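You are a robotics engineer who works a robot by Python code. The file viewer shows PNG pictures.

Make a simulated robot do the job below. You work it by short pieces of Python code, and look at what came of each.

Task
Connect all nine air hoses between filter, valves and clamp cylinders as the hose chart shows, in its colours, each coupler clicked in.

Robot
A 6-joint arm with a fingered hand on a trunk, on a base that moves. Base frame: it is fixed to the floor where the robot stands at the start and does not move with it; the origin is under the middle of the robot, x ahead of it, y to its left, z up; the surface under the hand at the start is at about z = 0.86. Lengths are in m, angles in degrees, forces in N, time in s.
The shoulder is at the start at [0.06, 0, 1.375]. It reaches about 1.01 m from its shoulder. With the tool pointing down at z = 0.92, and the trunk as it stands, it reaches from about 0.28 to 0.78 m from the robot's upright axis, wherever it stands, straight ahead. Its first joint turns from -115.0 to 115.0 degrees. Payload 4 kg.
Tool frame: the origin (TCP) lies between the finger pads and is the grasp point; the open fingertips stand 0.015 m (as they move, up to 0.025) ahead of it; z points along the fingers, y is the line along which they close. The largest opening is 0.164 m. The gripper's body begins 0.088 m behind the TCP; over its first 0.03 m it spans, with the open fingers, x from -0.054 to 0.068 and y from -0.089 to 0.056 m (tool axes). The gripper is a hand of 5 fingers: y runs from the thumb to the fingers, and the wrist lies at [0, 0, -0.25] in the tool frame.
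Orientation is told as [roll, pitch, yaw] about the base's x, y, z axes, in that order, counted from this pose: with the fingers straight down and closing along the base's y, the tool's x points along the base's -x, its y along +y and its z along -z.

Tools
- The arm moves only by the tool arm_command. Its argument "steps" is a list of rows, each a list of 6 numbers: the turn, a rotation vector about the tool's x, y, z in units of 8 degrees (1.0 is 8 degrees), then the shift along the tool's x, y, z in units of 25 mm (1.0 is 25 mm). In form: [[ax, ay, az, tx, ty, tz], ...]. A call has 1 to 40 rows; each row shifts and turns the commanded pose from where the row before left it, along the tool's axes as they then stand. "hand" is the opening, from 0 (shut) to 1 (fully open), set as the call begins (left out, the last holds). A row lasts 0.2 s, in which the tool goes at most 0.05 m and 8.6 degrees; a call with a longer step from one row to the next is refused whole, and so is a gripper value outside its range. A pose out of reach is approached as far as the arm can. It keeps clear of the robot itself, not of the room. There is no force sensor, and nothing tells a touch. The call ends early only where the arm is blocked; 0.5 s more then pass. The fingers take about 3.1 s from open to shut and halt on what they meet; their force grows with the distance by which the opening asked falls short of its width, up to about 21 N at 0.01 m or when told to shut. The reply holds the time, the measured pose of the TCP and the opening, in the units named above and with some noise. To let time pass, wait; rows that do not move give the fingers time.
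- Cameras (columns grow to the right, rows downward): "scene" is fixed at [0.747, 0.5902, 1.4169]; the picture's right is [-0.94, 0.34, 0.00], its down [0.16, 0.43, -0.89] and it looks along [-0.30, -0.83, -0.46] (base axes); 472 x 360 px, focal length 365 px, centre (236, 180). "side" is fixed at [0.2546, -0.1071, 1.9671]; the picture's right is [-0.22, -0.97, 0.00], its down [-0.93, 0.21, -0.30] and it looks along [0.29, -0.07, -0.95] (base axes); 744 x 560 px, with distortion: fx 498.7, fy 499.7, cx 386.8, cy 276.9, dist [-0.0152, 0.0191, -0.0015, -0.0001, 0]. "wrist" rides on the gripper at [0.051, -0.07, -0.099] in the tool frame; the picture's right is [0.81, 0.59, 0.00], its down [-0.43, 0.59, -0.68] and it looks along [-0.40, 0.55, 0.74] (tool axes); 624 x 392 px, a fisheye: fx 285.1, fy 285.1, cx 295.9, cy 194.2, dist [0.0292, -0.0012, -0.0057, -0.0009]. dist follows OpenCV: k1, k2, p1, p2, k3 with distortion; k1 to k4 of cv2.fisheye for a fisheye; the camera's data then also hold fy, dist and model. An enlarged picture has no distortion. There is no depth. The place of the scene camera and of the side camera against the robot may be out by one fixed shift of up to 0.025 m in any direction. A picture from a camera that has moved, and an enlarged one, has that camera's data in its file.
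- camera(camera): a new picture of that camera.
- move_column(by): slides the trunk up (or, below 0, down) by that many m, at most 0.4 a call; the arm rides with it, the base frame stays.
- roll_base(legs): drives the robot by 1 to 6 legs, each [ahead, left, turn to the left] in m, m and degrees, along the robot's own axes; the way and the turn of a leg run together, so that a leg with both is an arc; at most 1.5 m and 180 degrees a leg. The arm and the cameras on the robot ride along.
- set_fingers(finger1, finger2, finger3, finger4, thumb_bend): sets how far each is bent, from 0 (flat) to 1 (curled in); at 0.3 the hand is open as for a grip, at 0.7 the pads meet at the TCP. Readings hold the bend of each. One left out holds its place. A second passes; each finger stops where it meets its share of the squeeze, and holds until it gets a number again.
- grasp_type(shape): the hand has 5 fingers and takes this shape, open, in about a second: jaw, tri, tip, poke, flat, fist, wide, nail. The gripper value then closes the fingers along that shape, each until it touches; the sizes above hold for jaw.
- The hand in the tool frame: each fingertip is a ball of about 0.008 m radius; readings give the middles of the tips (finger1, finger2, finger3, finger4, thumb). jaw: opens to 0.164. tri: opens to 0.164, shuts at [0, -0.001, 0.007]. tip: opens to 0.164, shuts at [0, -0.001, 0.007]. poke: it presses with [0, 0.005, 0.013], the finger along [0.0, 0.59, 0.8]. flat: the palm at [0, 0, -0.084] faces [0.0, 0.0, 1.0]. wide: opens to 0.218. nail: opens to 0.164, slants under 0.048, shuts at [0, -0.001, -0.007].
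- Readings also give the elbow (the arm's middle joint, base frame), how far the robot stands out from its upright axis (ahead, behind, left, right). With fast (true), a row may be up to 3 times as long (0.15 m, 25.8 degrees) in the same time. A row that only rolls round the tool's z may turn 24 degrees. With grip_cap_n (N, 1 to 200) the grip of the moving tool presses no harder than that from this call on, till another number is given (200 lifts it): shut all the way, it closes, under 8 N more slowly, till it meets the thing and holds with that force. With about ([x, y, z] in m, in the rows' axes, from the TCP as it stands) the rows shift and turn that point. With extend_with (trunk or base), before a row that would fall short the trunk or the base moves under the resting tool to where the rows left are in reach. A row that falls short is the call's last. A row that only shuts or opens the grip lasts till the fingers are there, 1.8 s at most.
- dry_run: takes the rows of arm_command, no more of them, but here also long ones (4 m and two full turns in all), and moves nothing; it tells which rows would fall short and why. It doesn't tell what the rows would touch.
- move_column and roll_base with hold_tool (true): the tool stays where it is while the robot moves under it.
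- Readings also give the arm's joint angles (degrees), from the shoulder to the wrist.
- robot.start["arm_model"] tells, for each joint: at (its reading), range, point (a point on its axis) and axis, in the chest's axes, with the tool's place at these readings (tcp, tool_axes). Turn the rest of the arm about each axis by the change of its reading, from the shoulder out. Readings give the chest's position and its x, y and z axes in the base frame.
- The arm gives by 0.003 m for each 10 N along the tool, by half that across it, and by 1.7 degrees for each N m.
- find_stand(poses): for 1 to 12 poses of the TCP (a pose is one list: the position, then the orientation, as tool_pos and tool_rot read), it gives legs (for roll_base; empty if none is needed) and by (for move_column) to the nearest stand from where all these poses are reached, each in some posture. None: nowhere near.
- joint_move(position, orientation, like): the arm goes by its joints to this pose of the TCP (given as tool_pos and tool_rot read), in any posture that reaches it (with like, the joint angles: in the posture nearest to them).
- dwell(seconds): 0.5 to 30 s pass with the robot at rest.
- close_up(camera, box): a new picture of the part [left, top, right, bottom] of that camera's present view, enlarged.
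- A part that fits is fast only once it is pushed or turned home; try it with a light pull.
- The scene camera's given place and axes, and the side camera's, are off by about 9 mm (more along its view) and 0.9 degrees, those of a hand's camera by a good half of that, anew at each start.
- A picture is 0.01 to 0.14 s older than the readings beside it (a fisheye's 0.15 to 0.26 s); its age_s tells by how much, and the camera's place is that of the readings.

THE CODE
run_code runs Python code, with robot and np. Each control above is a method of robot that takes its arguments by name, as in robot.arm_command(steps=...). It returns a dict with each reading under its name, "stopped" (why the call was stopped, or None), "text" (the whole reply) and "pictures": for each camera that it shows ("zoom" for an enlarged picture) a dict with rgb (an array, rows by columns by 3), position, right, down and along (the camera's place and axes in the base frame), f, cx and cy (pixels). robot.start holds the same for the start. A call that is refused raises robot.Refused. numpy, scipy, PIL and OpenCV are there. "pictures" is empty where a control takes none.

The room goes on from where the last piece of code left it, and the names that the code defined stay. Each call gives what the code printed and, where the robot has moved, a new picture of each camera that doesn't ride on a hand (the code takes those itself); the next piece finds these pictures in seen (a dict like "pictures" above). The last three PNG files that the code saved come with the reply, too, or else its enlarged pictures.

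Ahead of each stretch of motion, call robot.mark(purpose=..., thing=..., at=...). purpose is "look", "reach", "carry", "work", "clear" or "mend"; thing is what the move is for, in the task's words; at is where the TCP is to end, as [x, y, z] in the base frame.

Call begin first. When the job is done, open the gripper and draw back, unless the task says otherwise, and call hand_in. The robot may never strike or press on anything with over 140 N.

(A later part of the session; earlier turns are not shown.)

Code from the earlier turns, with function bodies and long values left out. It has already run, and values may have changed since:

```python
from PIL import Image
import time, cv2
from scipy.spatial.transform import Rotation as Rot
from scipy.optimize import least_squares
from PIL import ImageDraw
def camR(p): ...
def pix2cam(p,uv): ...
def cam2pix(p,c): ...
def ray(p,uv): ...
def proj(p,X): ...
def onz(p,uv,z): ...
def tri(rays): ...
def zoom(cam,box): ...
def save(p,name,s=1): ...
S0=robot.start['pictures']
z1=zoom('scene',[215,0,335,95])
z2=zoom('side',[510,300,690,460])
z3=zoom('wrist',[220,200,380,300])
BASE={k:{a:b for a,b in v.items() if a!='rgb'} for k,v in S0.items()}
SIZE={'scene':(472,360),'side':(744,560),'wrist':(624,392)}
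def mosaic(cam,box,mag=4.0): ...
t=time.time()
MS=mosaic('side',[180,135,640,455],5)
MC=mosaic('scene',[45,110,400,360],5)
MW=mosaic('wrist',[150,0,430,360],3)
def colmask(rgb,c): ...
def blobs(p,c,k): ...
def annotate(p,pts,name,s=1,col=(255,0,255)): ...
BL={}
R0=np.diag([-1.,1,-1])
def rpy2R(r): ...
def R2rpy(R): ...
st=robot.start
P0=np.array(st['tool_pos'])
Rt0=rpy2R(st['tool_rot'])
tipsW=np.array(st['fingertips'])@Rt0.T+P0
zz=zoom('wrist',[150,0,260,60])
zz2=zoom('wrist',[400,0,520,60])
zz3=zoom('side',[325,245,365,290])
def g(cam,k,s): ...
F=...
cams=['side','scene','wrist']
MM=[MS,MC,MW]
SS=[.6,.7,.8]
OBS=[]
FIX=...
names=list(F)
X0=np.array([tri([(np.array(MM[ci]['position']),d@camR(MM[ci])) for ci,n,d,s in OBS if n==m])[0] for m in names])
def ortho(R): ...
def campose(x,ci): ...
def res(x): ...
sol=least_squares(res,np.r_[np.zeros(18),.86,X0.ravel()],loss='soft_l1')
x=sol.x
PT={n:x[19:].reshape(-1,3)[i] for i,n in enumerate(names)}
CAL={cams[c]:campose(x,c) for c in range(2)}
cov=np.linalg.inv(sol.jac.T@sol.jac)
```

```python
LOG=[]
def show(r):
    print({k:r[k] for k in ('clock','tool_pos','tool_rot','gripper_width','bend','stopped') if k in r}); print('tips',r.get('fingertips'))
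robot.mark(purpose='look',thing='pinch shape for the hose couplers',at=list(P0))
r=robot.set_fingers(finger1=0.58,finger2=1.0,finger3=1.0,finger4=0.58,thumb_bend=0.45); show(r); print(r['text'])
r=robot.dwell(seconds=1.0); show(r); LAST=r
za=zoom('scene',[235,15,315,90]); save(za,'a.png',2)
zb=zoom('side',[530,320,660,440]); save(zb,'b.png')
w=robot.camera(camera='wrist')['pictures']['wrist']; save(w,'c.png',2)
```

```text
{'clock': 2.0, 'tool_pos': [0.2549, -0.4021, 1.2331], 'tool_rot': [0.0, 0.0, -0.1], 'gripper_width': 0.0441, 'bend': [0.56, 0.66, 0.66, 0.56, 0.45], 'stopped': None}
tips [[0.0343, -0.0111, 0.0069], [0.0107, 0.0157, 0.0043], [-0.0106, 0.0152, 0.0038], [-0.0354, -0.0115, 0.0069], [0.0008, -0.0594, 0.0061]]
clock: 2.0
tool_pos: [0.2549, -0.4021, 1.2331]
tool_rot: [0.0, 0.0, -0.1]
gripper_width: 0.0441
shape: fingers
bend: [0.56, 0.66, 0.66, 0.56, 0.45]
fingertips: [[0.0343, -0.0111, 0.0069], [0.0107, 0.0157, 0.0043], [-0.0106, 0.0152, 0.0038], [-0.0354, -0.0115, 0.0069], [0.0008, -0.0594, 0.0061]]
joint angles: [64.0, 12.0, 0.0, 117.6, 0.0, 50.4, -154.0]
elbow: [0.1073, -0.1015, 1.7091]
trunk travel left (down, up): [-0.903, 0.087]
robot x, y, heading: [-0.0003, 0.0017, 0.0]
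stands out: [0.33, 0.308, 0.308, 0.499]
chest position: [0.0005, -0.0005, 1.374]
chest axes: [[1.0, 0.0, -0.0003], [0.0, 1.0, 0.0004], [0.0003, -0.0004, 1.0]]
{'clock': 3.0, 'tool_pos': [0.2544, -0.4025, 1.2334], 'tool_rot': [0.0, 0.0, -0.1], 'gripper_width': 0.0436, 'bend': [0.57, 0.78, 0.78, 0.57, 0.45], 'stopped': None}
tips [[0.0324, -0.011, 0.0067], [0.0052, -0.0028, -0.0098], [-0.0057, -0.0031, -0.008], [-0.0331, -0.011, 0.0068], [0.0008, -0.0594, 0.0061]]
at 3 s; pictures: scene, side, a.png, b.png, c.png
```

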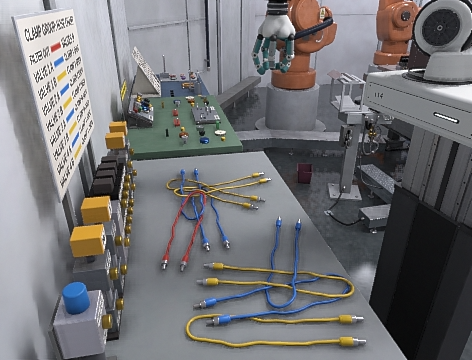

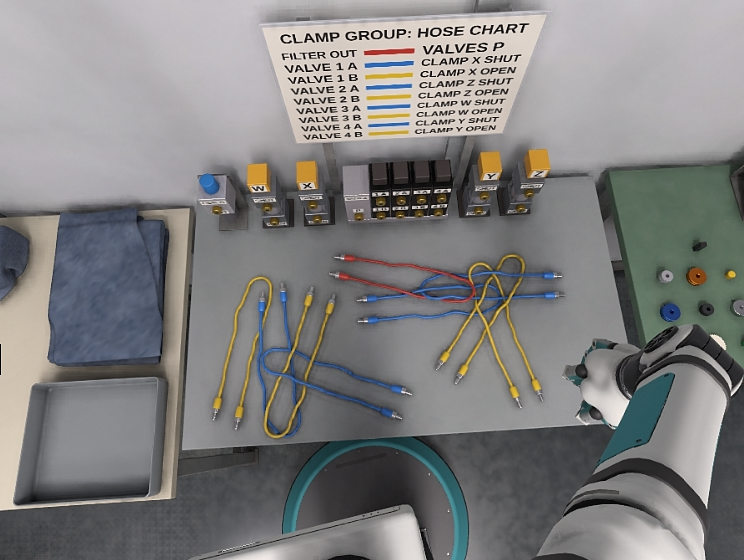

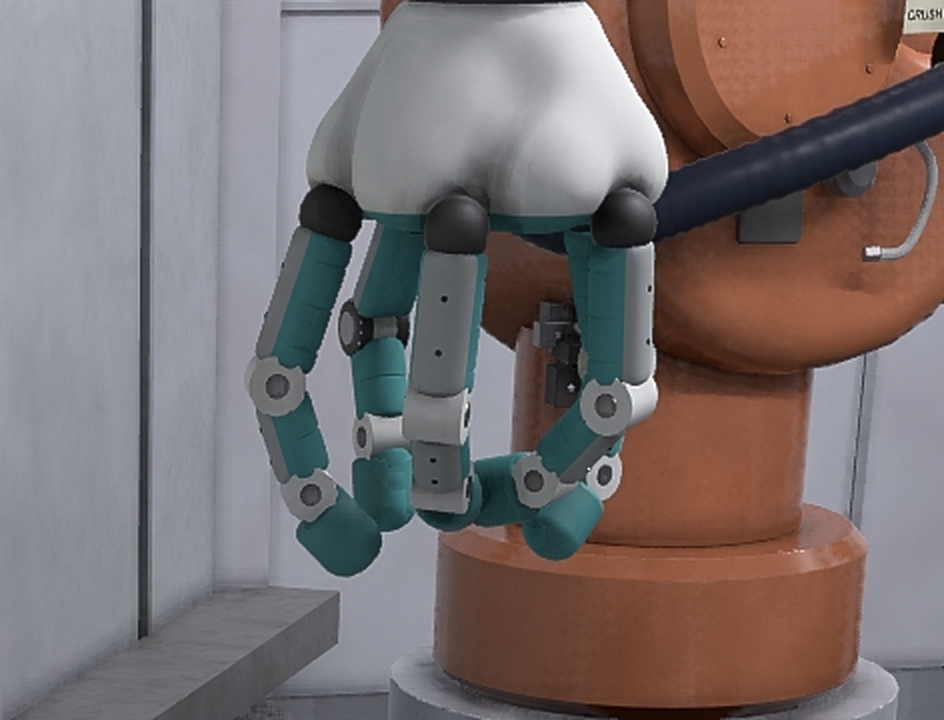

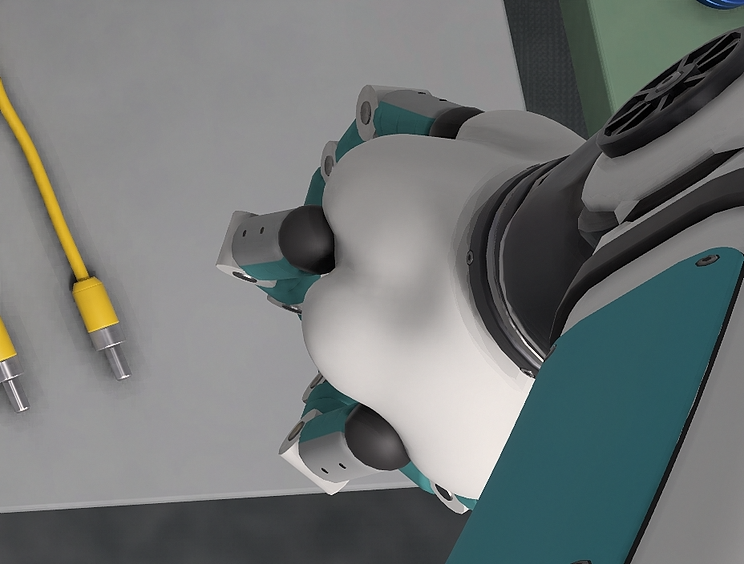

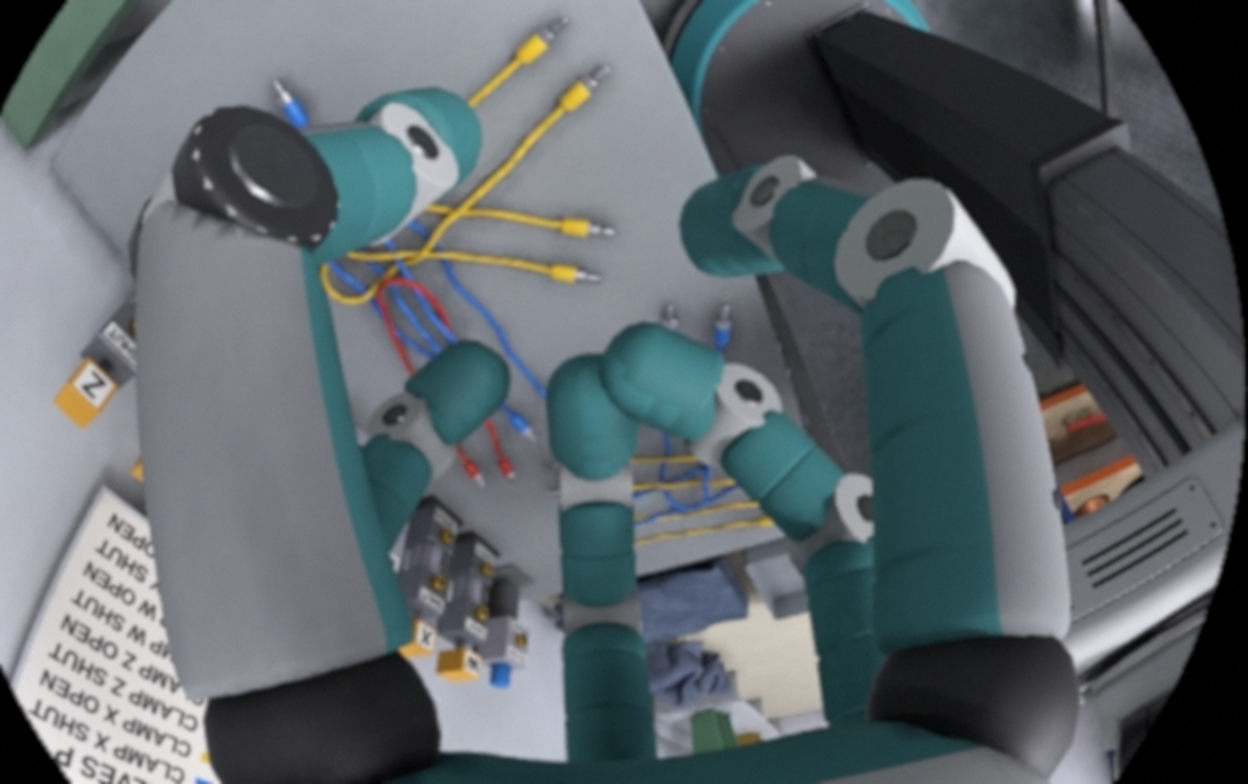

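```python
def cal(p,cam):
    q=dict(p); q['position']=CAL[cam][0]; q['right'],q['down'],q['along']=CAL[cam][1]; return q
r=robot.camera(camera='wrist'); print(r.keys()); print(r['text'])
za=zoom('scene',[250,35,305,80]); save(za,'a.png',2); print(za['f'])
zb=zoom('scene',[60,215,140,345]); 
M1=mosaic('scene',[50,190,140,350],6); save(M1,'b.png',1.3)
M2=mosaic('side',[290,150,400,235],8); save(M2,'c.png',1.3)
```

```text
dict_keys(['stopped', 'text', 'taken', 'pictures'])
taken
2918.6
at 3 s; pictures: a.png, b.png, c.png
```

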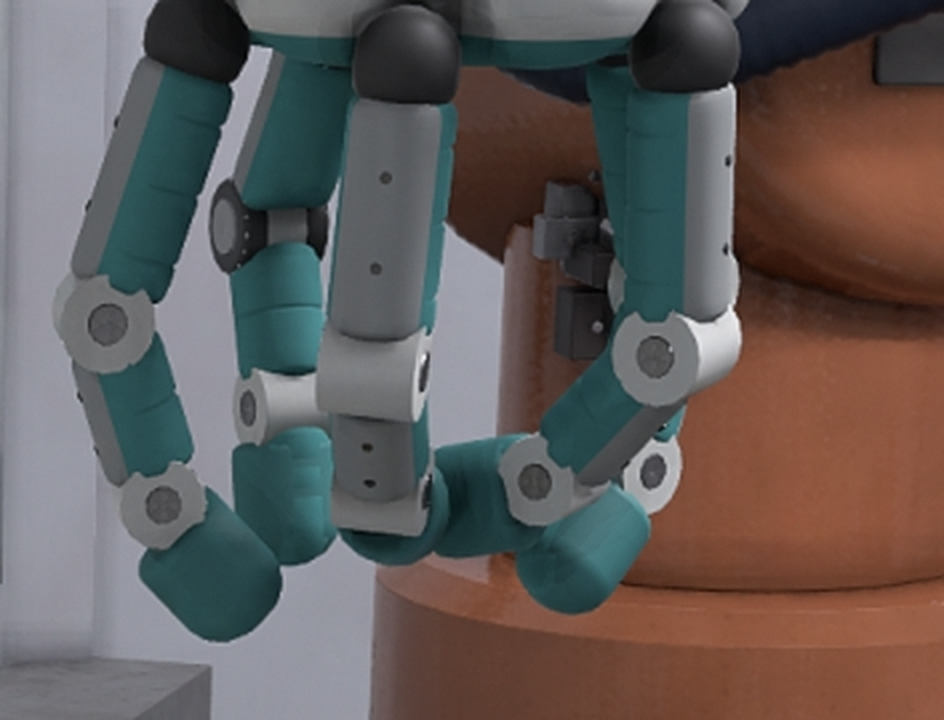

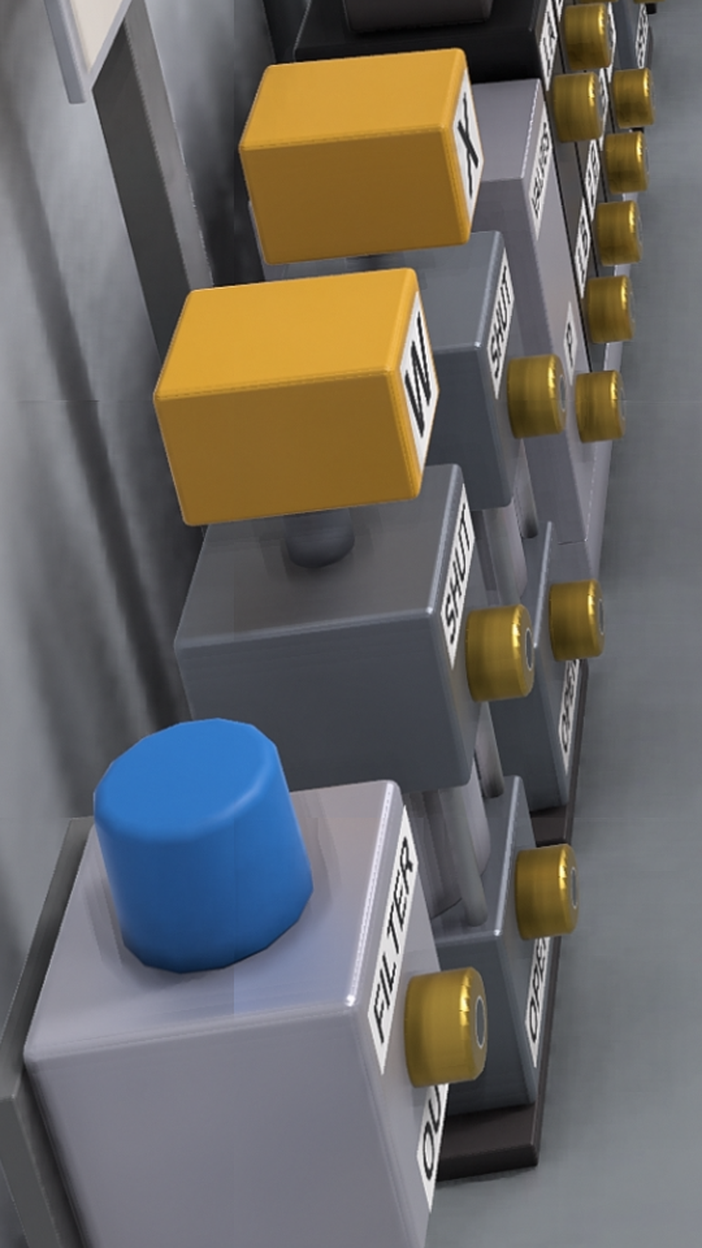

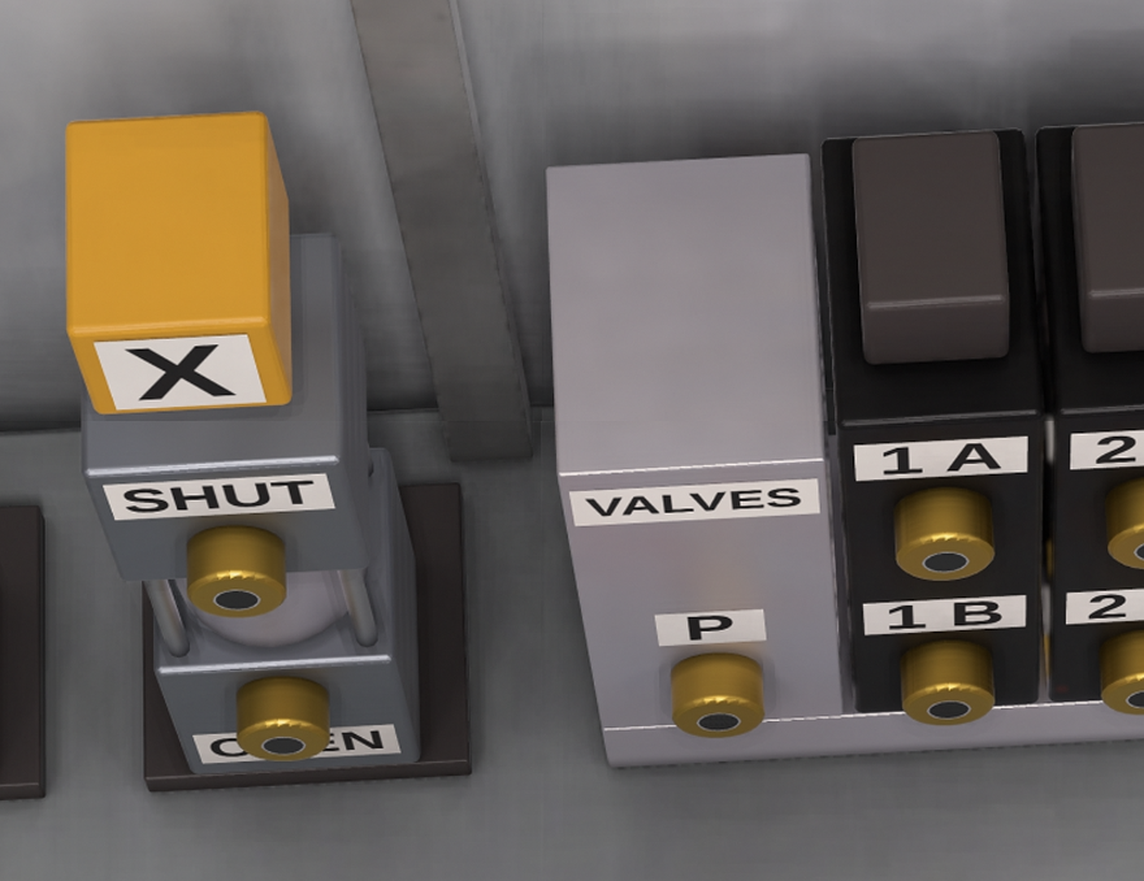

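```python
Pn=np.array([0.2546,-0.4023,1.2332]); Rn=rpy2R([0,0,-0.1])
AZ={'f1':-18,'f2':54,'f3':126,'f4':198,'th':-90}
q=cal(za,'scene')
def onfinger(f,uv,off):
    a=np.radians(AZ[f]); e=Rn@np.array([np.cos(a),np.sin(a),0]); n=Rn@np.array([-np.sin(a),np.cos(a),0])
    o,d=ray(q,np.array(uv)/2); d=d[0]
    if n@d>0: n=-n
    X=o+d*((Pn+n*off-o)@n)/(d@n); return (X-Pn)@e,(X-Pn)@Rn[:,2]
print('f4',[np.round(onfinger('f4',uv,o),4) for uv,o in (((196,30),0),((107,324),.008),((162,506),.008),((232,590),0))])
print('f2',[np.round(onfinger('f2',uv,o),4) for uv,o in (((685,45),0),((655,357),.008),((534,482),.008))])
a=cal(M1,'scene'); b=cal(M2,'side')
ang=np.radians(-9.6); U=np.array([np.cos(ang),np.sin(ang),0]); V=np.array([-np.sin(ang),np.cos(ang),0]); Zv=np.array([0,0,1.]); RP=np.array([U,V,Zv])
def T2(p,q_): X,e=tri([ray(a,np.array(p)/1.3),ray(b,np.array(q_)/1.3)]); return X,e[0]
O,e=T2((563,400),(236,600)); print('XS face',O,e)
for n,p,q_ in (('XO face',(602,620),(283,746)),('P face',(623,407),(718,722)),('1B face',(633,310),(947,710)),('1A face',(600,108),(945,562)),('head top front left',(447,128),(70,330)),('head top front right',(463,50),(268,318)),('head bottom fl',(467,243),(95,412)),('body top fl',(478,345),(86,470)),('body top fr',(499,233),(337,459)),('valves top fl',(523,180),(559,473))):
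    X,e=T2(p,q_); print(n,RP@(X-O),round(e,4))
for n in names[18:-2]: print(n,RP@(PT[n]-O))
```

```text
f4 [array([ 0.0464, -0.0854]), array([ 0.0614, -0.0374]), array([ 0.0505, -0.0061]), array([0.0363, 0.0101])]
f2 [array([ 0.0434, -0.0857]), array([ 0.0456, -0.0355]), array([ 0.0237, -0.0123])]
XS face [ 0.7501 -0.0547  0.9845] 0.0005987245827764282
XO face [-0.0008 -0.0002 -0.0724] 0.0004
P face [-0.0006 -0.0961 -0.0725] 0.0005
1B face [-0.0008 -0.1466 -0.0724] 0.0006
1A face [-0.     -0.147   0.0006] 0.0004
head top front left [0.013  0.0183 0.0934] 0.0008
head top front right [ 0.0133 -0.0194  0.0934] 0.0009
head bottom fl [0.0126 0.0188 0.0614] 0.0005
body top fl [0.0131 0.0248 0.0361] 0.0005
body top fr [ 0.0129 -0.0255  0.0358] 0.0004
valves top fl [ 0.0125 -0.0693  0.0248] 0.0007
F [0.007  0.2049 0.002 ]
WS [0.0068 0.0978 0.0016]
WO [ 0.0063  0.0978 -0.0713]
XS [0.0069 0.0001 0.002 ]
XO [ 0.0063 -0.0002 -0.0714]
P [ 0.0063 -0.0962 -0.0712]
1B [ 0.0061 -0.1462 -0.071 ]
2B [ 0.0062 -0.1914 -0.0716]
3B [ 0.0061 -0.2352 -0.0716]
4B [ 0.0063 -0.2784 -0.0719]
1A [ 0.0066 -0.1461  0.002 ]
2A [ 0.006  -0.1907  0.0029]
3A [ 0.0073 -0.235   0.0004]
4A [ 0.0069 -0.2798  0.0015]
YS [ 0.0066 -0.3718  0.002 ]
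YO [ 0.0064 -0.3718 -0.072 ]
ZS [ 0.0066 -0.4693  0.002 ]
ZO [ 0.0059 -0.4702 -0.0719]
at 3 s; pictures: none, as the robot has not moved
```

```python
r=robot.set_fingers(finger3=0.62,finger2=1.0,thumb_bend=0.58); show(r)
r=robot.dwell(seconds=1.0); show(r)
za=zoom('scene',[250,35,305,80]); save(za,'a.png',2)
w=robot.camera(camera='wrist')['pictures']['wrist']; save(w,'c.png',2)
```

```text
{'clock': 4.3, 'tool_pos': [0.2544, -0.4025, 1.2334], 'tool_rot': [0.0, 0.0, -0.1], 'gripper_width': 0.0262, 'bend': [0.57, 0.95, 0.62, 0.57, 0.57], 'stopped': None}
tips [[0.0324, -0.011, 0.0067], [-0.012, -0.0169, -0.0381], [-0.0139, 0.019, 0.0073], [-0.0331, -0.011, 0.0068], [0.0003, -0.0353, 0.0069]]
{'clock': 5.3, 'tool_pos': [0.2544, -0.4025, 1.2334], 'tool_rot': [0.0, 0.0, -0.1], 'gripper_width': 0.0262, 'bend': [0.57, 1.0, 0.62, 0.57, 0.57], 'stopped': None}
tips [[0.0324, -0.011, 0.0067], [-0.0132, -0.0178, -0.0473], [-0.0139, 0.019, 0.0073], [-0.0331, -0.011, 0.0068], [0.0003, -0.0353, 0.0069]]
at 5 s; pictures: scene, side, a.png, c.png
```

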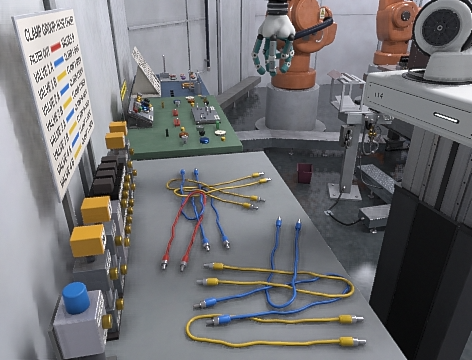

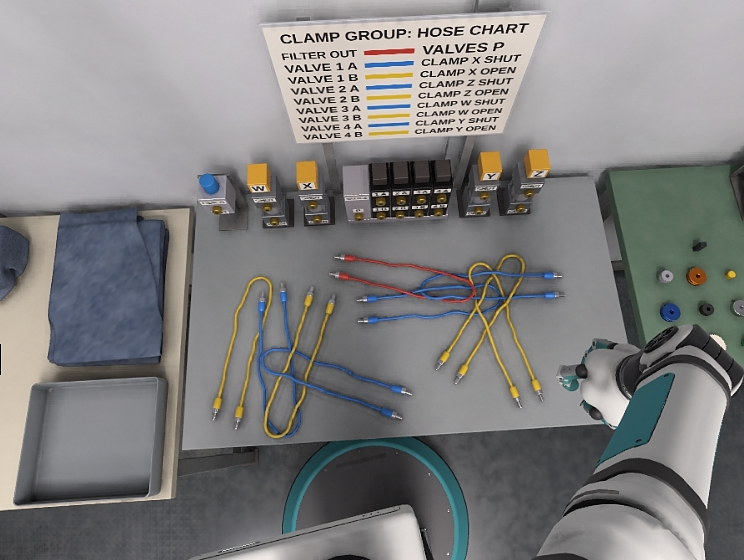

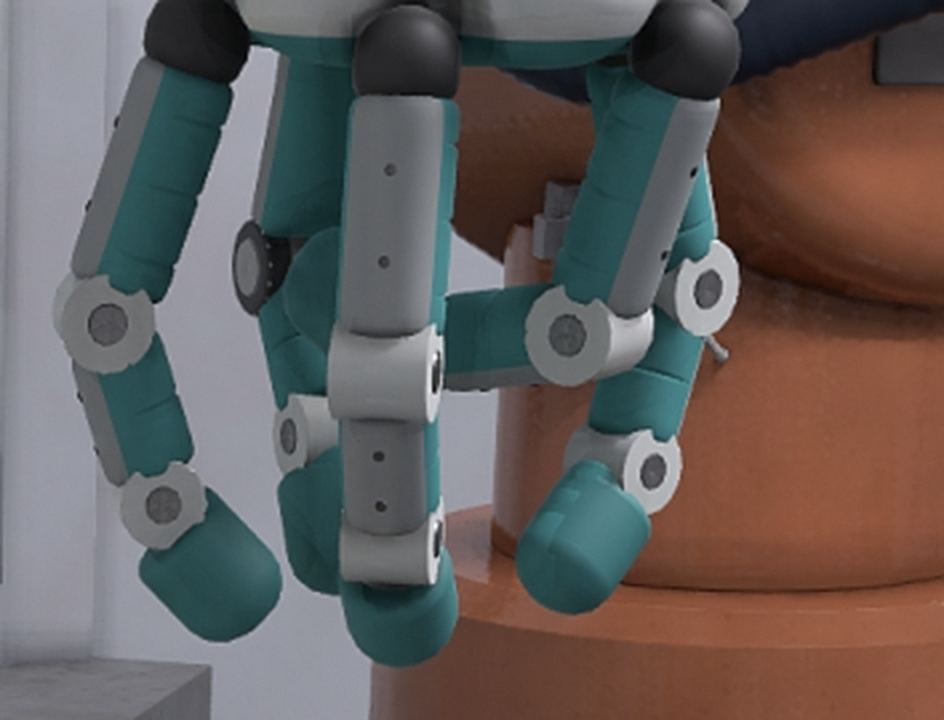

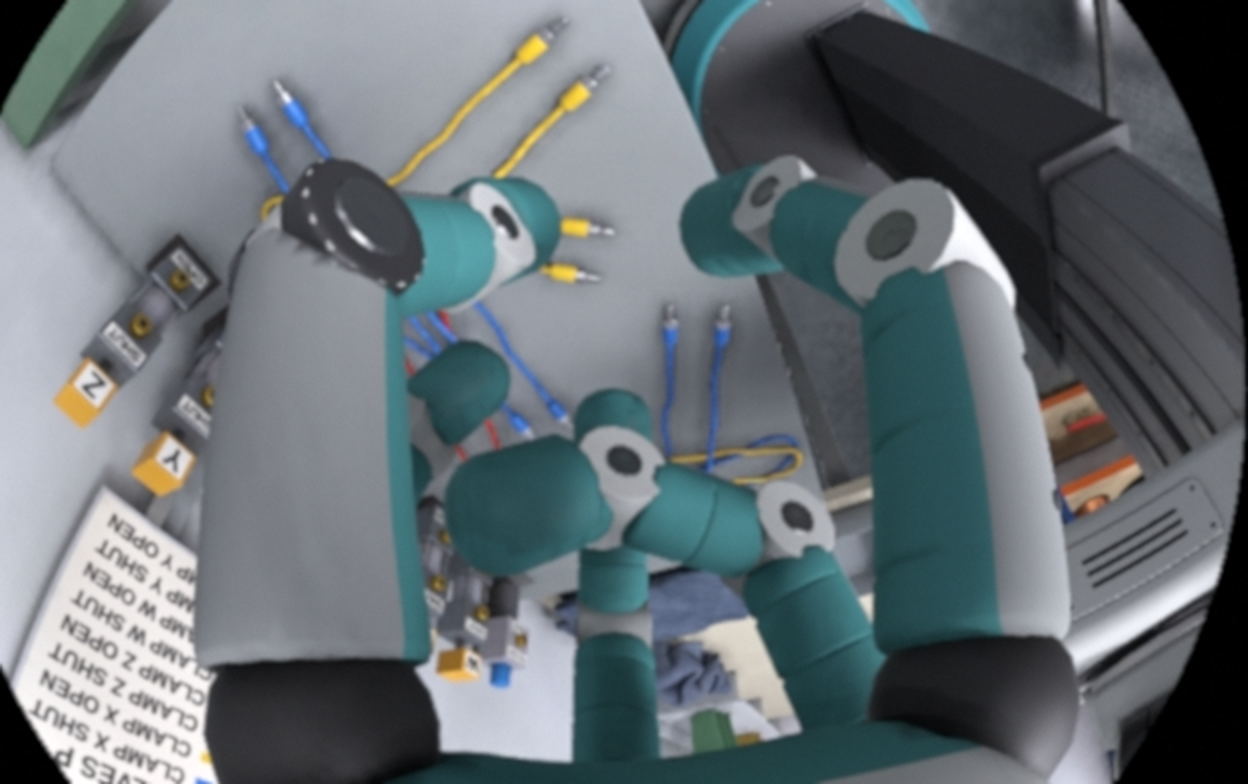

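```python
AM=robot.start['arm_model']; JI=[0,1,3,4,5,6]
QA=np.array(AM['at'])[JI]; QR=np.array(AM['range'])[JI]; JP=np.array(AM['point'])[JI]; JA=np.array(AM['axis'])[JI]; JA/=np.linalg.norm(JA,axis=1)[:,None]
CH=np.array(robot.start['chest position']); CHR=np.eye(3)
def fk(q,ch=None,pts=False):
    ch=CH if ch is None else ch
    R=np.eye(3); t=np.zeros(3); P=[]; A=[]
    for i in range(6):
        P.append(CHR@(R@JP[i]+t)+ch); A.append(CHR@R@JA[i])
        Ri=Rot.from_rotvec(JA[i]*np.radians(q[i]-QA[i])).as_matrix()
        t=R@(JP[i]-Ri@JP[i])+t; R=R@Ri
    p=CHR@(R@np.array(AM['tcp'])+t)+ch; Rr=CHR@R@ortho(np.array(AM['tool_axes']).T)
    return (p,Rr,np.array(P),np.array(A)) if pts else (p,Rr)
def ik(p,R,q0,ch=None,it=60):
    q=np.array(q0,float)
    for _ in range(it):
        pp,RR,P,A=fk(q,ch,True); e=np.r_[p-pp,0.3*Rot.from_matrix(R@RR.T).as_rotvec()]
        if np.linalg.norm(e)<1e-5: break
        J=np.r_[np.cross(A,pp-P).T,0.3*A.T]; dq=np.degrees(J.T@np.linalg.solve(J@J.T+1e-6*np.eye(6),e))
        q+=dq*min(1,20/np.abs(dq).max())
    return q,np.linalg.norm(e)
def wrap(a): return (np.array(a)+180)%360-180
def ikall(p,R,ch=None):
    c=CH if ch is None else ch
    w=p-R[:,2]*.25-c; q,e=ik(p,R,[-np.degrees(np.arctan2(w[1],w[0])),40,100,10,30,0],ch,150); q=wrap(q)
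    q2=q.copy(); q2[3]+=180; q2[4]*=-1; q2[5]+=180; q2=wrap(q2)
    return [(np.round(k),bool(e<1e-3 and np.all(k>QR[:,0]) and np.all(k<QR[:,1]))) for k in (q,q2)]
TH=np.radians(48); AV=np.array([np.cos(np.radians(-54)),np.sin(np.radians(-54)),0]); ZT=np.array([0,0,1.])
e1=np.cos(TH)*AV+np.sin(TH)*ZT; e3=np.sin(TH)*AV-np.cos(TH)*ZT; e2=np.cross(e3,e1)
GT=np.array([e1,e2,e3]).T; GC=-0.005*AV+0.007*ZT
def gR(az,pitch=0,roll=0): return Rot.from_euler('ZYX',[az,-pitch,roll],degrees=True).as_matrix()
def g2t(c,Rg): R=Rg@GT.T; return c-R@GC,R
def t2g(p,R): return p+R@GC,R@GT
ZTAB=0.867
tipspx={'r0':(467,366),'r1':(451,414),'b4':(532,493),'b6':(534,558),'b1':(1148,421),'b3':(1157,479),'y26':(772,701),'y27':(829,744),'y29':(1024,816),'y28':(1090,795),'b7':(697,775),'b8':(669,848),'y24':(465,477),'y22':(399,454),'b2':(309,443),'b5':(249,471),'y31':(169,880),'y30':(101,853)}
MSc=cal(MS,'side'); CP={}
for n,uv in tipspx.items():
    a_=onz(MSc,np.array(uv)/.6,ZTAB+.0072)[0]; b_=onz(MSc,BL['side'][n],ZTAB+.0072)[0]; az=np.degrees(np.arctan2(*(a_-b_)[1::-1])); CP[n]=(b_,az)
    print(n,b_,round(az,1),round(np.linalg.norm(a_-b_),4),ikall(*g2t(b_,gR(az))))
PV={'F':(.2049,0),'WS':(.0978,0),'WO':(.0978,1),'XS':(0,0),'XO':(0,1),'P':(-.0962,1),'1B':(-.1466,1),'2B':(-.191,1),'3B':(-.2352,1),'4B':(-.2792,1),'1A':(-.1466,0),'2A':(-.191,0),'3A':(-.2352,0),'4A':(-.2792,0),'YS':(-.3718,0),'YO':(-.3718,1),'ZS':(-.4697,0),'ZO':(-.4697,1)}
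PORT={n:O+V*v-U*.0004+Zv*(.0005-.073*l) for n,(v,l) in PV.items()}
for n,X in PORT.items(): print(n,X,ikall(*g2t(X-U*.02,gR(-9.6))),ikall(*g2t(X-U*.02,gR(-9.6,0,12))))
```

```text
r0 [ 0.6608 -0.1094  0.8742] 73.0 0.0341 [(array([28., 86., 59., 56., 62.,  3.]), True), (array([  28.,   86.,   59., -124.,  -62., -177.]), False)]
r1 [ 0.6203 -0.0884  0.8742] 64.3 0.0345 [(array([28., 78., 79., 69., 53., -7.]), True), (array([  28.,   78.,   79., -111.,  -53.,  173.]), False)]
b4 [ 0.5545 -0.1389  0.8742] 80.5 0.0346 [(array([ 35.,  80.,  74.,  49.,  62., -10.]), True), (array([  35.,   80.,   74., -131.,  -62.,  170.]), True)]
b6 [ 0.5061 -0.1308  0.8742] 82.0 0.0352 [(array([ 37.,  77.,  83.,  49.,  60., -16.]), True), (array([  37.,   77.,   83., -131.,  -60.,  164.]), True)]
b1 [ 0.5177 -0.5454  0.8742] -103.6 0.0313 [(array([ 36.,  86.,  58., -77.,  45., -85.]), True), (array([ 36.,  86.,  58., 103., -45.,  95.]), True)]
b3 [ 0.4719 -0.5333  0.8742] -101.4 0.0348 [(array([ 38.,  80.,  73., -90.,  42., -73.]), True), (array([ 38.,  80.,  73.,  90., -42., 107.]), True)]
y26 [ 0.3924 -0.267   0.8742] 132.1 0.0343 [(array([ 42.,  85.,  61.,   5.,  82., -32.]), False), (array([  42.,   85.,   61., -175.,  -82.,  148.]), False)]
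y27 [ 0.3556 -0.2985  0.8742] 135.0 0.0352 [(array([ 45.,  85.,  62.,  -0.,  81., -36.]), True), (array([ 45.,  85.,  62., 180., -81., 144.]), False)]
y29 [ 0.2852 -0.3914  0.8742] -174.4 0.0337 [(array([ 42.,  79.,  77., -37.,  66., -55.]), True), (array([ 42.,  79.,  77., 143., -66., 125.]), True)]
y28 [ 0.2888 -0.4414  0.8742] -174.5 0.034 [(array([ 46.,  83.,  67., -38.,  70., -61.]), True), (array([ 46.,  83.,  67., 142., -70., 119.]), True)]
b7 [ 0.348  -0.1468  0.8742] -120.1 0.0341 [(array([ -2.,  71., 110., -58.,  48., -36.]), True), (array([ -2.,  71., 110., 122., -48., 144.]), True)]
b8 [ 0.3053 -0.116   0.8742] -122.3 0.0346 [(array([ -7.,  70., 115., -54.,  45., -30.]), True), (array([ -7.,  70., 115., 126., -45., 150.]), True)]
y24 [ 0.5534 -0.0413  0.8742] -29.0 0.0347 [(array([  -9.,   70.,  117., -146.,   54.,  -30.]), True), (array([ -9.,  70., 117.,  34., -54., 150.]), True)]
y22 [0.5816 0.0023 0.8742] -25.8 0.0346 [(array([ -13.,   70.,  113., -142.,   50.,  -33.]), True), (array([-13.,  70., 113.,  38., -50., 147.]), True)]
b2 [0.6055 0.0551 0.8742] -5.0 0.0313 [(array([ -11.,   70.,  112., -164.,   51.,  -35.]), False), (array([-11.,  70., 112.,  16., -51., 145.]), True)]
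b5 [0.594  0.1068 0.8742] -12.0 0.0317 [(array([ -23.,   71.,  110., -146.,   49.,  -35.]), True), (array([-23.,  71., 110.,  34., -49., 145.]), True)]
y31 [0.3761 0.1877 0.8742] 160.1 0.0341 [(array([-14.,  76.,  87.,  28.,  63., -25.]), True), (array([ -14.,   76.,   87., -152.,  -63.,  155.]), True)]
y30 [0.4043 0.2304 0.8742] 157.9 0.0341 [(array([-17.,  78.,  80.,  31.,  66., -21.]), True), (array([ -17.,   78.,   80., -149.,  -66.,  159.]), True)]
F [0.7839 0.1474 0.985 ] [(array([ -19.,   63.,   90., -127.,   27.,  -65.]), True), (array([-19.,  63.,  90.,  53., -27., 115.]), True)] [(array([ -16.,   62.,   94., -154.,   26.,  -34.]), True), (array([-16.,  62.,  94.,  26., -26., 146.]), True)]
WS [0.7661 0.0418 0.985 ] [(array([  -9.,   59.,   99., -150.,   28.,  -50.]), True), (array([ -9.,  59.,  99.,  30., -28., 130.]), True)] [(array([  -5.,   59.,  101., -174.,   29.,  -23.]), False), (array([ -5.,  59., 101.,   6., -29., 157.]), True)]
WO [0.7661 0.0418 0.912 ] [(array([  -9.,   70.,   92., -153.,   31.,  -47.]), True), (array([ -9.,  70.,  92.,  27., -31., 133.]), True)] [(array([  -5.,   70.,   94., -175.,   33.,  -22.]), False), (array([ -5.,  70.,  94.,   5., -33., 158.]), True)]
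XS [ 0.7497 -0.0546  0.985 ] [(array([   2.,   58.,  104., -169.,   29.,  -41.]), False), (array([  2.,  58., 104.,  11., -29., 139.]), True)] [(array([  7.,  58., 104., 169.,  31., -15.]), False), (array([  7.,  58., 104., -11., -31., 165.]), True)]
XO [ 0.7497 -0.0546  0.912 ] [(array([   2.,   68.,   96., -170.,   33.,  -39.]), False), (array([  2.,  68.,  96.,  10., -33., 141.]), True)] [(array([  7.,  69.,  97., 170.,  35., -17.]), False), (array([  7.,  69.,  97., -10., -35., 163.]), True)]
P [ 0.7337 -0.1494  0.912 ] [(array([ 14.,  68.,  97., 174.,  33., -34.]), False), (array([ 14.,  68.,  97.,  -6., -33., 146.]), True)] [(array([ 18.,  69.,  96., 155.,  35., -11.]), True), (array([ 18.,  69.,  96., -25., -35., 169.]), True)]
1B [ 0.7253 -0.1991  0.912 ] [(array([ 20.,  69.,  96., 166.,  33., -31.]), False), (array([ 20.,  69.,  96., -14., -33., 149.]), True)] [(array([ 24.,  70.,  94., 146.,  35.,  -8.]), True), (array([ 24.,  70.,  94., -34., -35., 172.]), False)]
2B [ 0.7179 -0.2429  0.912 ] [(array([ 25.,  69.,  94., 158.,  32., -28.]), True), (array([ 25.,  69.,  94., -22., -32., 152.]), True)] [(array([ 29.,  71.,  91., 138.,  34.,  -4.]), True), (array([ 29.,  71.,  91., -42., -34., 176.]), False)]
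3B [ 0.7105 -0.2865  0.912 ] [(array([ 29.,  70.,  91., 150.,  31., -24.]), True), (array([ 29.,  70.,  91., -30., -31., 156.]), True)] [(array([ 33.,  72.,  88., 130.,  34.,   1.]), True), (array([  33.,   72.,   88.,  -50.,  -34., -179.]), False)]
4B [ 0.7032 -0.3299  0.912 ] [(array([ 34.,  71.,  88., 142.,  30., -19.]), True), (array([ 34.,  71.,  88., -38., -30., 161.]), True)] [(array([ 37.,  73.,  84., 121.,  33.,   7.]), True), (array([  37.,   73.,   84.,  -59.,  -33., -173.]), False)]
1A [ 0.7253 -0.1991  0.985 ] [(array([ 20.,  58., 103., 165.,  29., -29.]), False), (array([ 20.,  58., 103., -15., -29., 151.]), True)] [(array([ 24.,  59., 101., 143.,  32.,  -4.]), True), (array([ 24.,  59., 101., -37., -32., 176.]), False)]
2A [ 0.7179 -0.2429  0.985 ] [(array([ 25.,  58., 101., 156.,  29., -25.]), True), (array([ 25.,  58., 101., -24., -29., 155.]), True)] [(array([ 29.,  60.,  99., 135.,  32.,   0.]), True), (array([  29.,   60.,   99.,  -45.,  -32., -180.]), False)]
3A [ 0.7105 -0.2865  0.985 ] [(array([ 29.,  59.,  98., 147.,  28., -20.]), True), (array([ 29.,  59.,  98., -33., -28., 160.]), True)] [(array([ 33.,  61.,  95., 126.,  32.,   5.]), True), (array([  33.,   61.,   95.,  -54.,  -32., -175.]), False)]
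4A [ 0.7032 -0.3299  0.985 ] [(array([ 34.,  61.,  95., 138.,  27., -14.]), True), (array([ 34.,  61.,  95., -42., -27., 166.]), True)] [(array([ 37.,  63.,  91., 117.,  32.,  11.]), True), (array([  37.,   63.,   91.,  -63.,  -32., -169.]), True)]
YS [ 0.6877 -0.4212  0.985 ] [(array([ 42.,  65.,  85., 117.,  27.,   1.]), True), (array([  42.,   65.,   85.,  -63.,  -27., -179.]), False)] [(array([45., 67., 80., 98., 34., 26.]), True), (array([  45.,   67.,   80.,  -82.,  -34., -154.]), True)]
YO [ 0.6877 -0.4212  0.912 ] [(array([ 42.,  75.,  77., 121.,  28.,  -4.]), True), (array([ 42.,  75.,  77., -59., -28., 176.]), False)] [(array([ 45.,  78.,  71., 102.,  34.,  22.]), True), (array([  45.,   78.,   71.,  -78.,  -34., -158.]), True)]
ZS [ 0.6714 -0.5177  0.985 ] [(array([50., 71., 70., 92., 29., 22.]), True), (array([  50.,   71.,   70.,  -88.,  -29., -158.]), True)] [(array([52., 75., 62., 79., 38., 42.]), True), (array([  52.,   75.,   62., -101.,  -38., -138.]), True)]
ZO [ 0.6714 -0.5177  0.912 ] [(array([50., 82., 61., 95., 29., 19.]), True), (array([  50.,   82.,   61.,  -85.,  -29., -161.]), True)] [(array([52., 87., 51., 80., 38., 41.]), True), (array([  52.,   87.,   51., -100.,  -38., -139.]), True)]
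at 5 s; pictures: none, as the robot has not moved
```

```python
ST={}
def upd(r):
    global CH,CHR
    ST['r']=r; ST['p']=np.array(r['tool_pos']); ST['R']=rpy2R(r['tool_rot']); ST['q']=np.array(r['joint angles'])[JI]
    CH=np.array(r['chest position']); ST['tips']=np.array(r['fingertips']); ST['bend']=r['bend']
    LOG.append({k:v for k,v in r.items() if k not in('pictures','text')}); return r
upd(r); ST['cp']=ST['p'].copy(); ST['cR']=ST['R'].copy()
def sstep(t): t=np.clip(t,0,1); return t*t*(3-2*t)
def curve(pts,rad=0.04,n=160):
    pts=[np.array(p,float) for p in pts]; out=[pts[0]]
    for i in range(1,len(pts)-1):
        a,b,c=pts[i-1],pts[i],pts[i+1]; la=np.linalg.norm(b-a); lc=np.linalg.norm(c-b)
        ra=min(rad,la*(.5 if i>1 else .75)); rc=min(rad,lc*(.5 if i<len(pts)-2 else .75))
        p0=b+(a-b)/la*ra; p2=b+(c-b)/lc*rc
        out+=[(1-t)**2*p0+2*t*(1-t)*b+t*t*p2 for t in np.linspace(0,1,15)]
    out.append(pts[-1]); out=np.array(out); s=np.r_[0,np.cumsum(np.linalg.norm(np.diff(out,axis=0),axis=1))]+np.arange(len(out))*1e-9
    ss=np.linspace(0,s[-1],n); return np.array([np.interp(ss,s,out[:,k]) for k in range(3)]).T,ss
def posik(c,w,q0):
    q=np.r_[q0[:3],w]
    for _ in range(30):
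        p,R,P,A=fk(q,None,True); x=p+R@GC; e=c-x
        if np.linalg.norm(e)<1e-6: break
        J=np.cross(A[:3],x-P[:3]).T; q[:3]+=np.clip(np.degrees(np.linalg.solve(J,e)),-10,10)
    return q,R
def plan(pts,Rg1,qend=None,d0=0.03,d1=0.02,rad=0.05,azs=None):
    """pinch point through pts; attitude to Rg1, by wrist joints (qend given) or by slerp"""
    c0,Rg0=t2g(ST['cp'],ST['cR']); C,s=curve([c0]+list(pts),rad); L=s[-1]; R0_=ST['cR']; R1_=Rg1@GT.T
    b=sstep((s-d0)/max(L-d0-d1,1e-6)) if L>d0+d1 else sstep(s/L); b=0.5*b+0.5*np.clip((s-d0)/max(L-d0-d1,1e-6),0,1) if L>d0+d1 else b
    out=[]; Q=[]; q=ST['q'].copy()
    if qend is None:
        rv=Rot.from_matrix(R1_@R0_.T).as_rotvec()
        for c,t in zip(C,b):
            R=Rot.from_rotvec(rv*t).as_matrix()@R0_; q,e=ik(c-R@GC,R,q); out.append((c-R@GC,R)); Q.append(q)
    else:
        i0=np.max(np.where(b<=0)[0]); i1=np.min(np.where(b>=1)[0])
        qa,_=ik(C[i0]-R0_@GC,R0_,q); qb,_=ik(C[i1]-R1_@GC,R1_,qend)
        for i,(c,t) in enumerate(zip(C,b)):
            if i<=i0: R=R0_; q,e=ik(c-R@GC,R,q)
            elif i>=i1: R=R1_; q,e=ik(c-R@GC,R,qb if i==i1 else q)
            else: q,R=posik(c,qa[3:]*(1-t)+qb[3:]*t,q)
            out.append((c-R@GC,R)); Q.append(q)
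    return out,np.array(Q)
def rows_of(path,vmax=0.04,wmax=8.0,Q=None,jmax=14,ease=3):
    d=[0]
    for i in range(1,len(path)):
        k=max(np.linalg.norm(path[i][0]-path[i-1][0])/vmax,np.degrees(Rot.from_matrix(path[i-1][1].T@path[i][1]).magnitude())/wmax)
        if Q is not None: k=max(k,np.abs(Q[i]-Q[i-1]).max()/jmax)
        d.append(d[-1]+k+1e-9)
    d=np.array(d); n=max(1,int(np.ceil(d[-1])))
    while True:
        w=np.minimum(1,np.minimum(np.arange(1,n+1),np.arange(n,0,-1))/ease)
        if w.sum()>=d[-1]: break
        n+=1
    tt=np.cumsum(w)/w.sum()*d[-1]; rows=[]; p,R=path[0]
    for t in tt:
        u=np.interp(t,d,np.arange(len(d))); i=min(int(u),len(d)-2); f=u-i
        p2=path[i][0]*(1-f)+path[i+1][0]*f; R2=path[i][1]@Rot.from_rotvec(Rot.from_matrix(path[i][1].T@path[i+1][1]).as_rotvec()*f).as_matrix()
        rows.append([float(v) for v in np.r_[np.degrees(Rot.from_matrix(R.T@R2).as_rotvec())/8,R.T@(p2-p)/.025]]); p,R=p2,R2
    return rows
def run(rows):
    for i in range(0,len(rows),40):
        r=upd(robot.arm_command(steps=rows[i:i+40]))
        for w in rows[i:i+40]:
            ST['cp']=ST['cp']+ST['cR']@np.array(w[3:])*.025; ST['cR']=ST['cR']@Rot.from_rotvec(np.radians(np.array(w[:3])*8)).as_matrix()
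        if r['stopped']: print('STOPPED',r['stopped']); break
    c,Rg=t2g(ST['p'],ST['R'])
    print('t',r['clock'],'pinch',c,'err(mm,g-frame)',np.round(Rg.T@(ST['p']-ST['cp'])*1000,1),'rot',np.round(np.degrees(Rg.T@Rot.from_matrix(ST['R']@ST['cR'].T).as_rotvec()),2),'q',ST['q'])
    return r
def mark(purpose,thing,c,Rg): robot.mark(purpose=purpose,thing=thing,at=[round(float(v),4) for v in g2t(np.array(c),Rg)[0]])
def qinfo(Q): print('q min',np.round(Q.min(0)),'max',np.round(Q.max(0)),'end',np.round(Q[-1]),'ok',bool(np.all(Q>QR[:,0]+1) and np.all(Q<QR[:,1]-1)))
def dirv(az): return np.array([np.cos(np.radians(az)),np.sin(np.radians(az)),0])
c,az=CP['r1']; Rg=gR(az); pre=c+Zv*0.06-dirv(az)*0.015
path,Q=plan([pre+Zv*.08-dirv(az)*.03,pre],Rg,qend=np.array([28,78,79,69,53,-7.]),d0=0,d1=.02,rad=.1); qinfo(Q)
rows=rows_of(path,Q=Q); print(len(rows)); print(robot.dry_run(steps=rows)['text'])
print(fk(ST['q'])[0],ST['p'])
```

```text
q min [  30.   12.   87.   -0.   50. -154.] max [ 64.  69. 118.  67.  54.  -5.] end [30. 69. 87. 67. 54. -6.] ok True
25
every row is in reach
fingertips at the last pose, as now bent (base frame): [[0.643, -0.091, 0.959], [0.582, -0.122, 0.978], [0.609, -0.113, 0.92], [0.583, -0.091, 0.93], [0.606, -0.073, 0.959]]
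[ 0.2555 -0.4024  1.2339] [ 0.2544 -0.4025  1.2334]
at 5 s; pictures: scene, side
```

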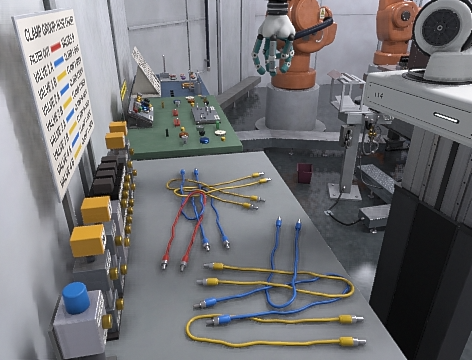

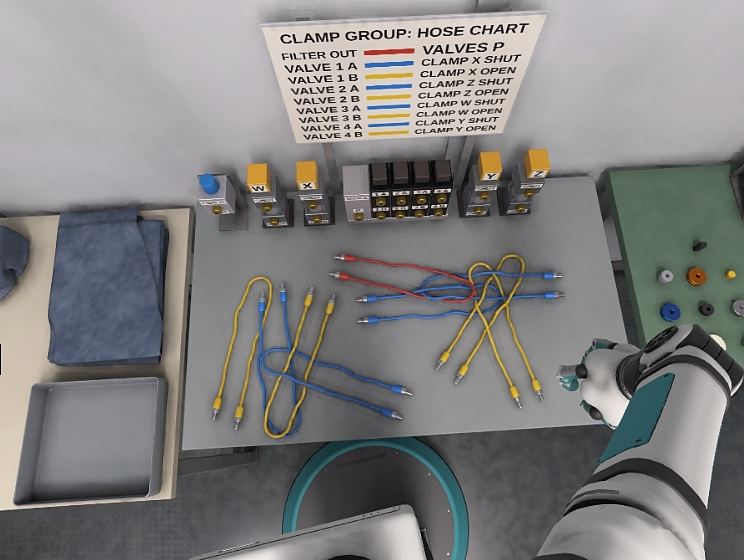

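```python
mark('reach','red hose, coupler for FILTER OUT',c,Rg)
r=upd(robot.set_fingers(finger2=0.62,finger1=0.58,thumb_bend=0.58)); show(r)
r=upd(robot.set_fingers(finger3=1.0,finger4=0.62)); show(r)
r=run(rows); show(r)
w=robot.camera(camera='wrist')['pictures']['wrist']; save(w,'c.png',2)
```

```text
{'clock': 6.6, 'tool_pos': [0.2544, -0.4025, 1.2334], 'tool_rot': [0.0, 0.0, -0.1], 'gripper_width': 0.0263, 'bend': [0.57, 0.82, 0.62, 0.57, 0.57], 'stopped': None}
tips [[0.0324, -0.011, 0.0067], [-0.0029, -0.0035, -0.0159], [-0.0139, 0.019, 0.0073], [-0.0331, -0.011, 0.0068], [0.0003, -0.0353, 0.0069]]
{'clock': 7.9, 'tool_pos': [0.2544, -0.4025, 1.2334], 'tool_rot': [0.0, 0.0, -0.1], 'gripper_width': 0.0262, 'bend': [0.57, 0.63, 0.83, 0.62, 0.57], 'stopped': None}
tips [[0.0324, -0.011, 0.0067], [0.0144, 0.019, 0.0057], [0.0064, -0.0079, -0.0154], [-0.0244, -0.0082, 0.0071], [0.0003, -0.0353, 0.0069]]
t 14.0 pinch [ 0.6139 -0.1031  0.9335] err(mm,g-frame) [-1.  -0.7 -0.7] rot [ 0.07  0.08 -0.03] q [29.9 69.  86.9 66.5 53.9 -5.7]
{'clock': 14.0, 'tool_pos': [0.6131, -0.1048, 0.9419], 'tool_rot': [-41.9, 25.8, -179.8], 'gripper_width': 0.0262, 'bend': [0.57, 0.62, 1.0, 0.62, 0.57], 'stopped': None}
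tips [[0.0324, -0.011, 0.0067], [0.0144, 0.019, 0.0057], [0.0132, -0.0173, -0.047], [-0.0244, -0.0082, 0.0071], [0.0003, -0.0353, 0.0069]]
at 14 s; pictures: scene, side, c.png
```

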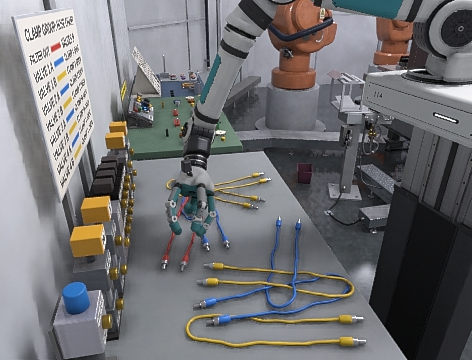

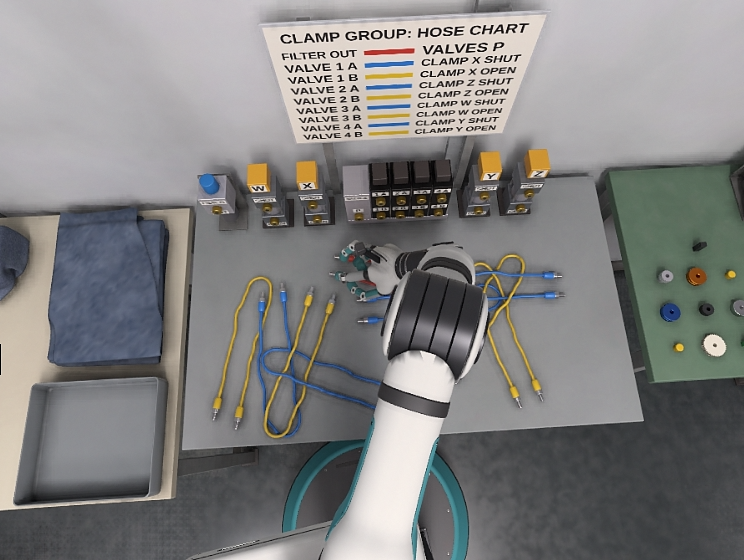

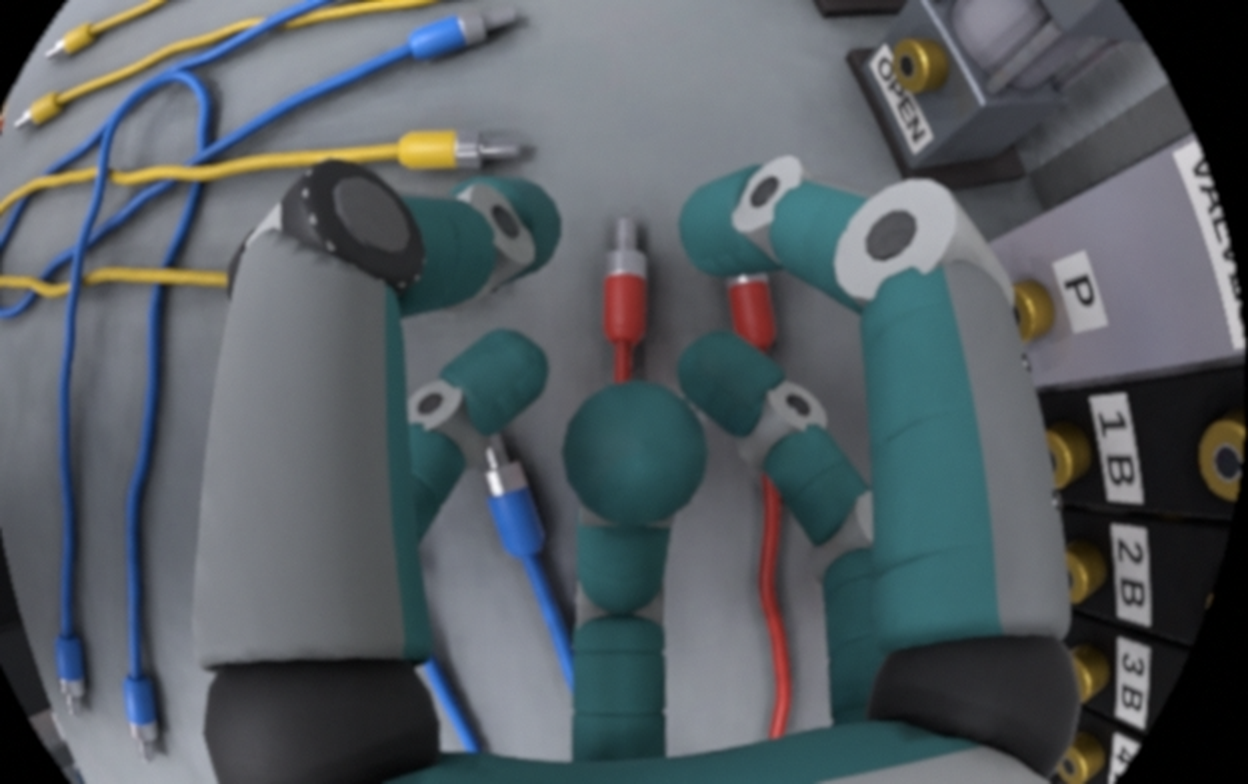

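```python
def snapinfo(p): p['tp']=ST['p'].copy(); p['tR']=ST['R'].copy(); p['cp']=ST['cp'].copy(); p['cR']=ST['cR'].copy(); p['tips']=ST['tips'].copy(); return p
W1=snapinfo(mosaic('wrist',[150,0,500,280],3.5)); save(W1,'a.png',.8); print(W1['rgb'].shape)
zc=snapinfo(zoom('wrist',[260,95,364,199])); save(zc,'b.png',1.5); print(zc['f'],zc['cx'],zc['cy'])
zs=zoom('scene',[150,165,240,275]); save(zs,'c.png',2.5)
print(ST['R'].T@(W1['position']-ST['p']), camR(W1)@ST['R'])
print(Rt0.T@(BASE['wrist']['position']-P0), camR(BASE['wrist'])@Rt0)
```

```text
(1370, 1715, 3)
1620.3 213.3 596.3
[ 0.0508 -0.0707 -0.0993] [[ 0.8093  0.5875  0.0003]
 [-0.4324  0.5959 -0.6767]
 [-0.3977  0.5475  0.7363]]
[ 0.0512 -0.0696 -0.0995] [[ 0.8103  0.5859  0.0001]
 [-0.4311  0.5965 -0.6772]
 [-0.3967  0.5487  0.7358]]
at 14 s; pictures: a.png, b.png, c.png
```

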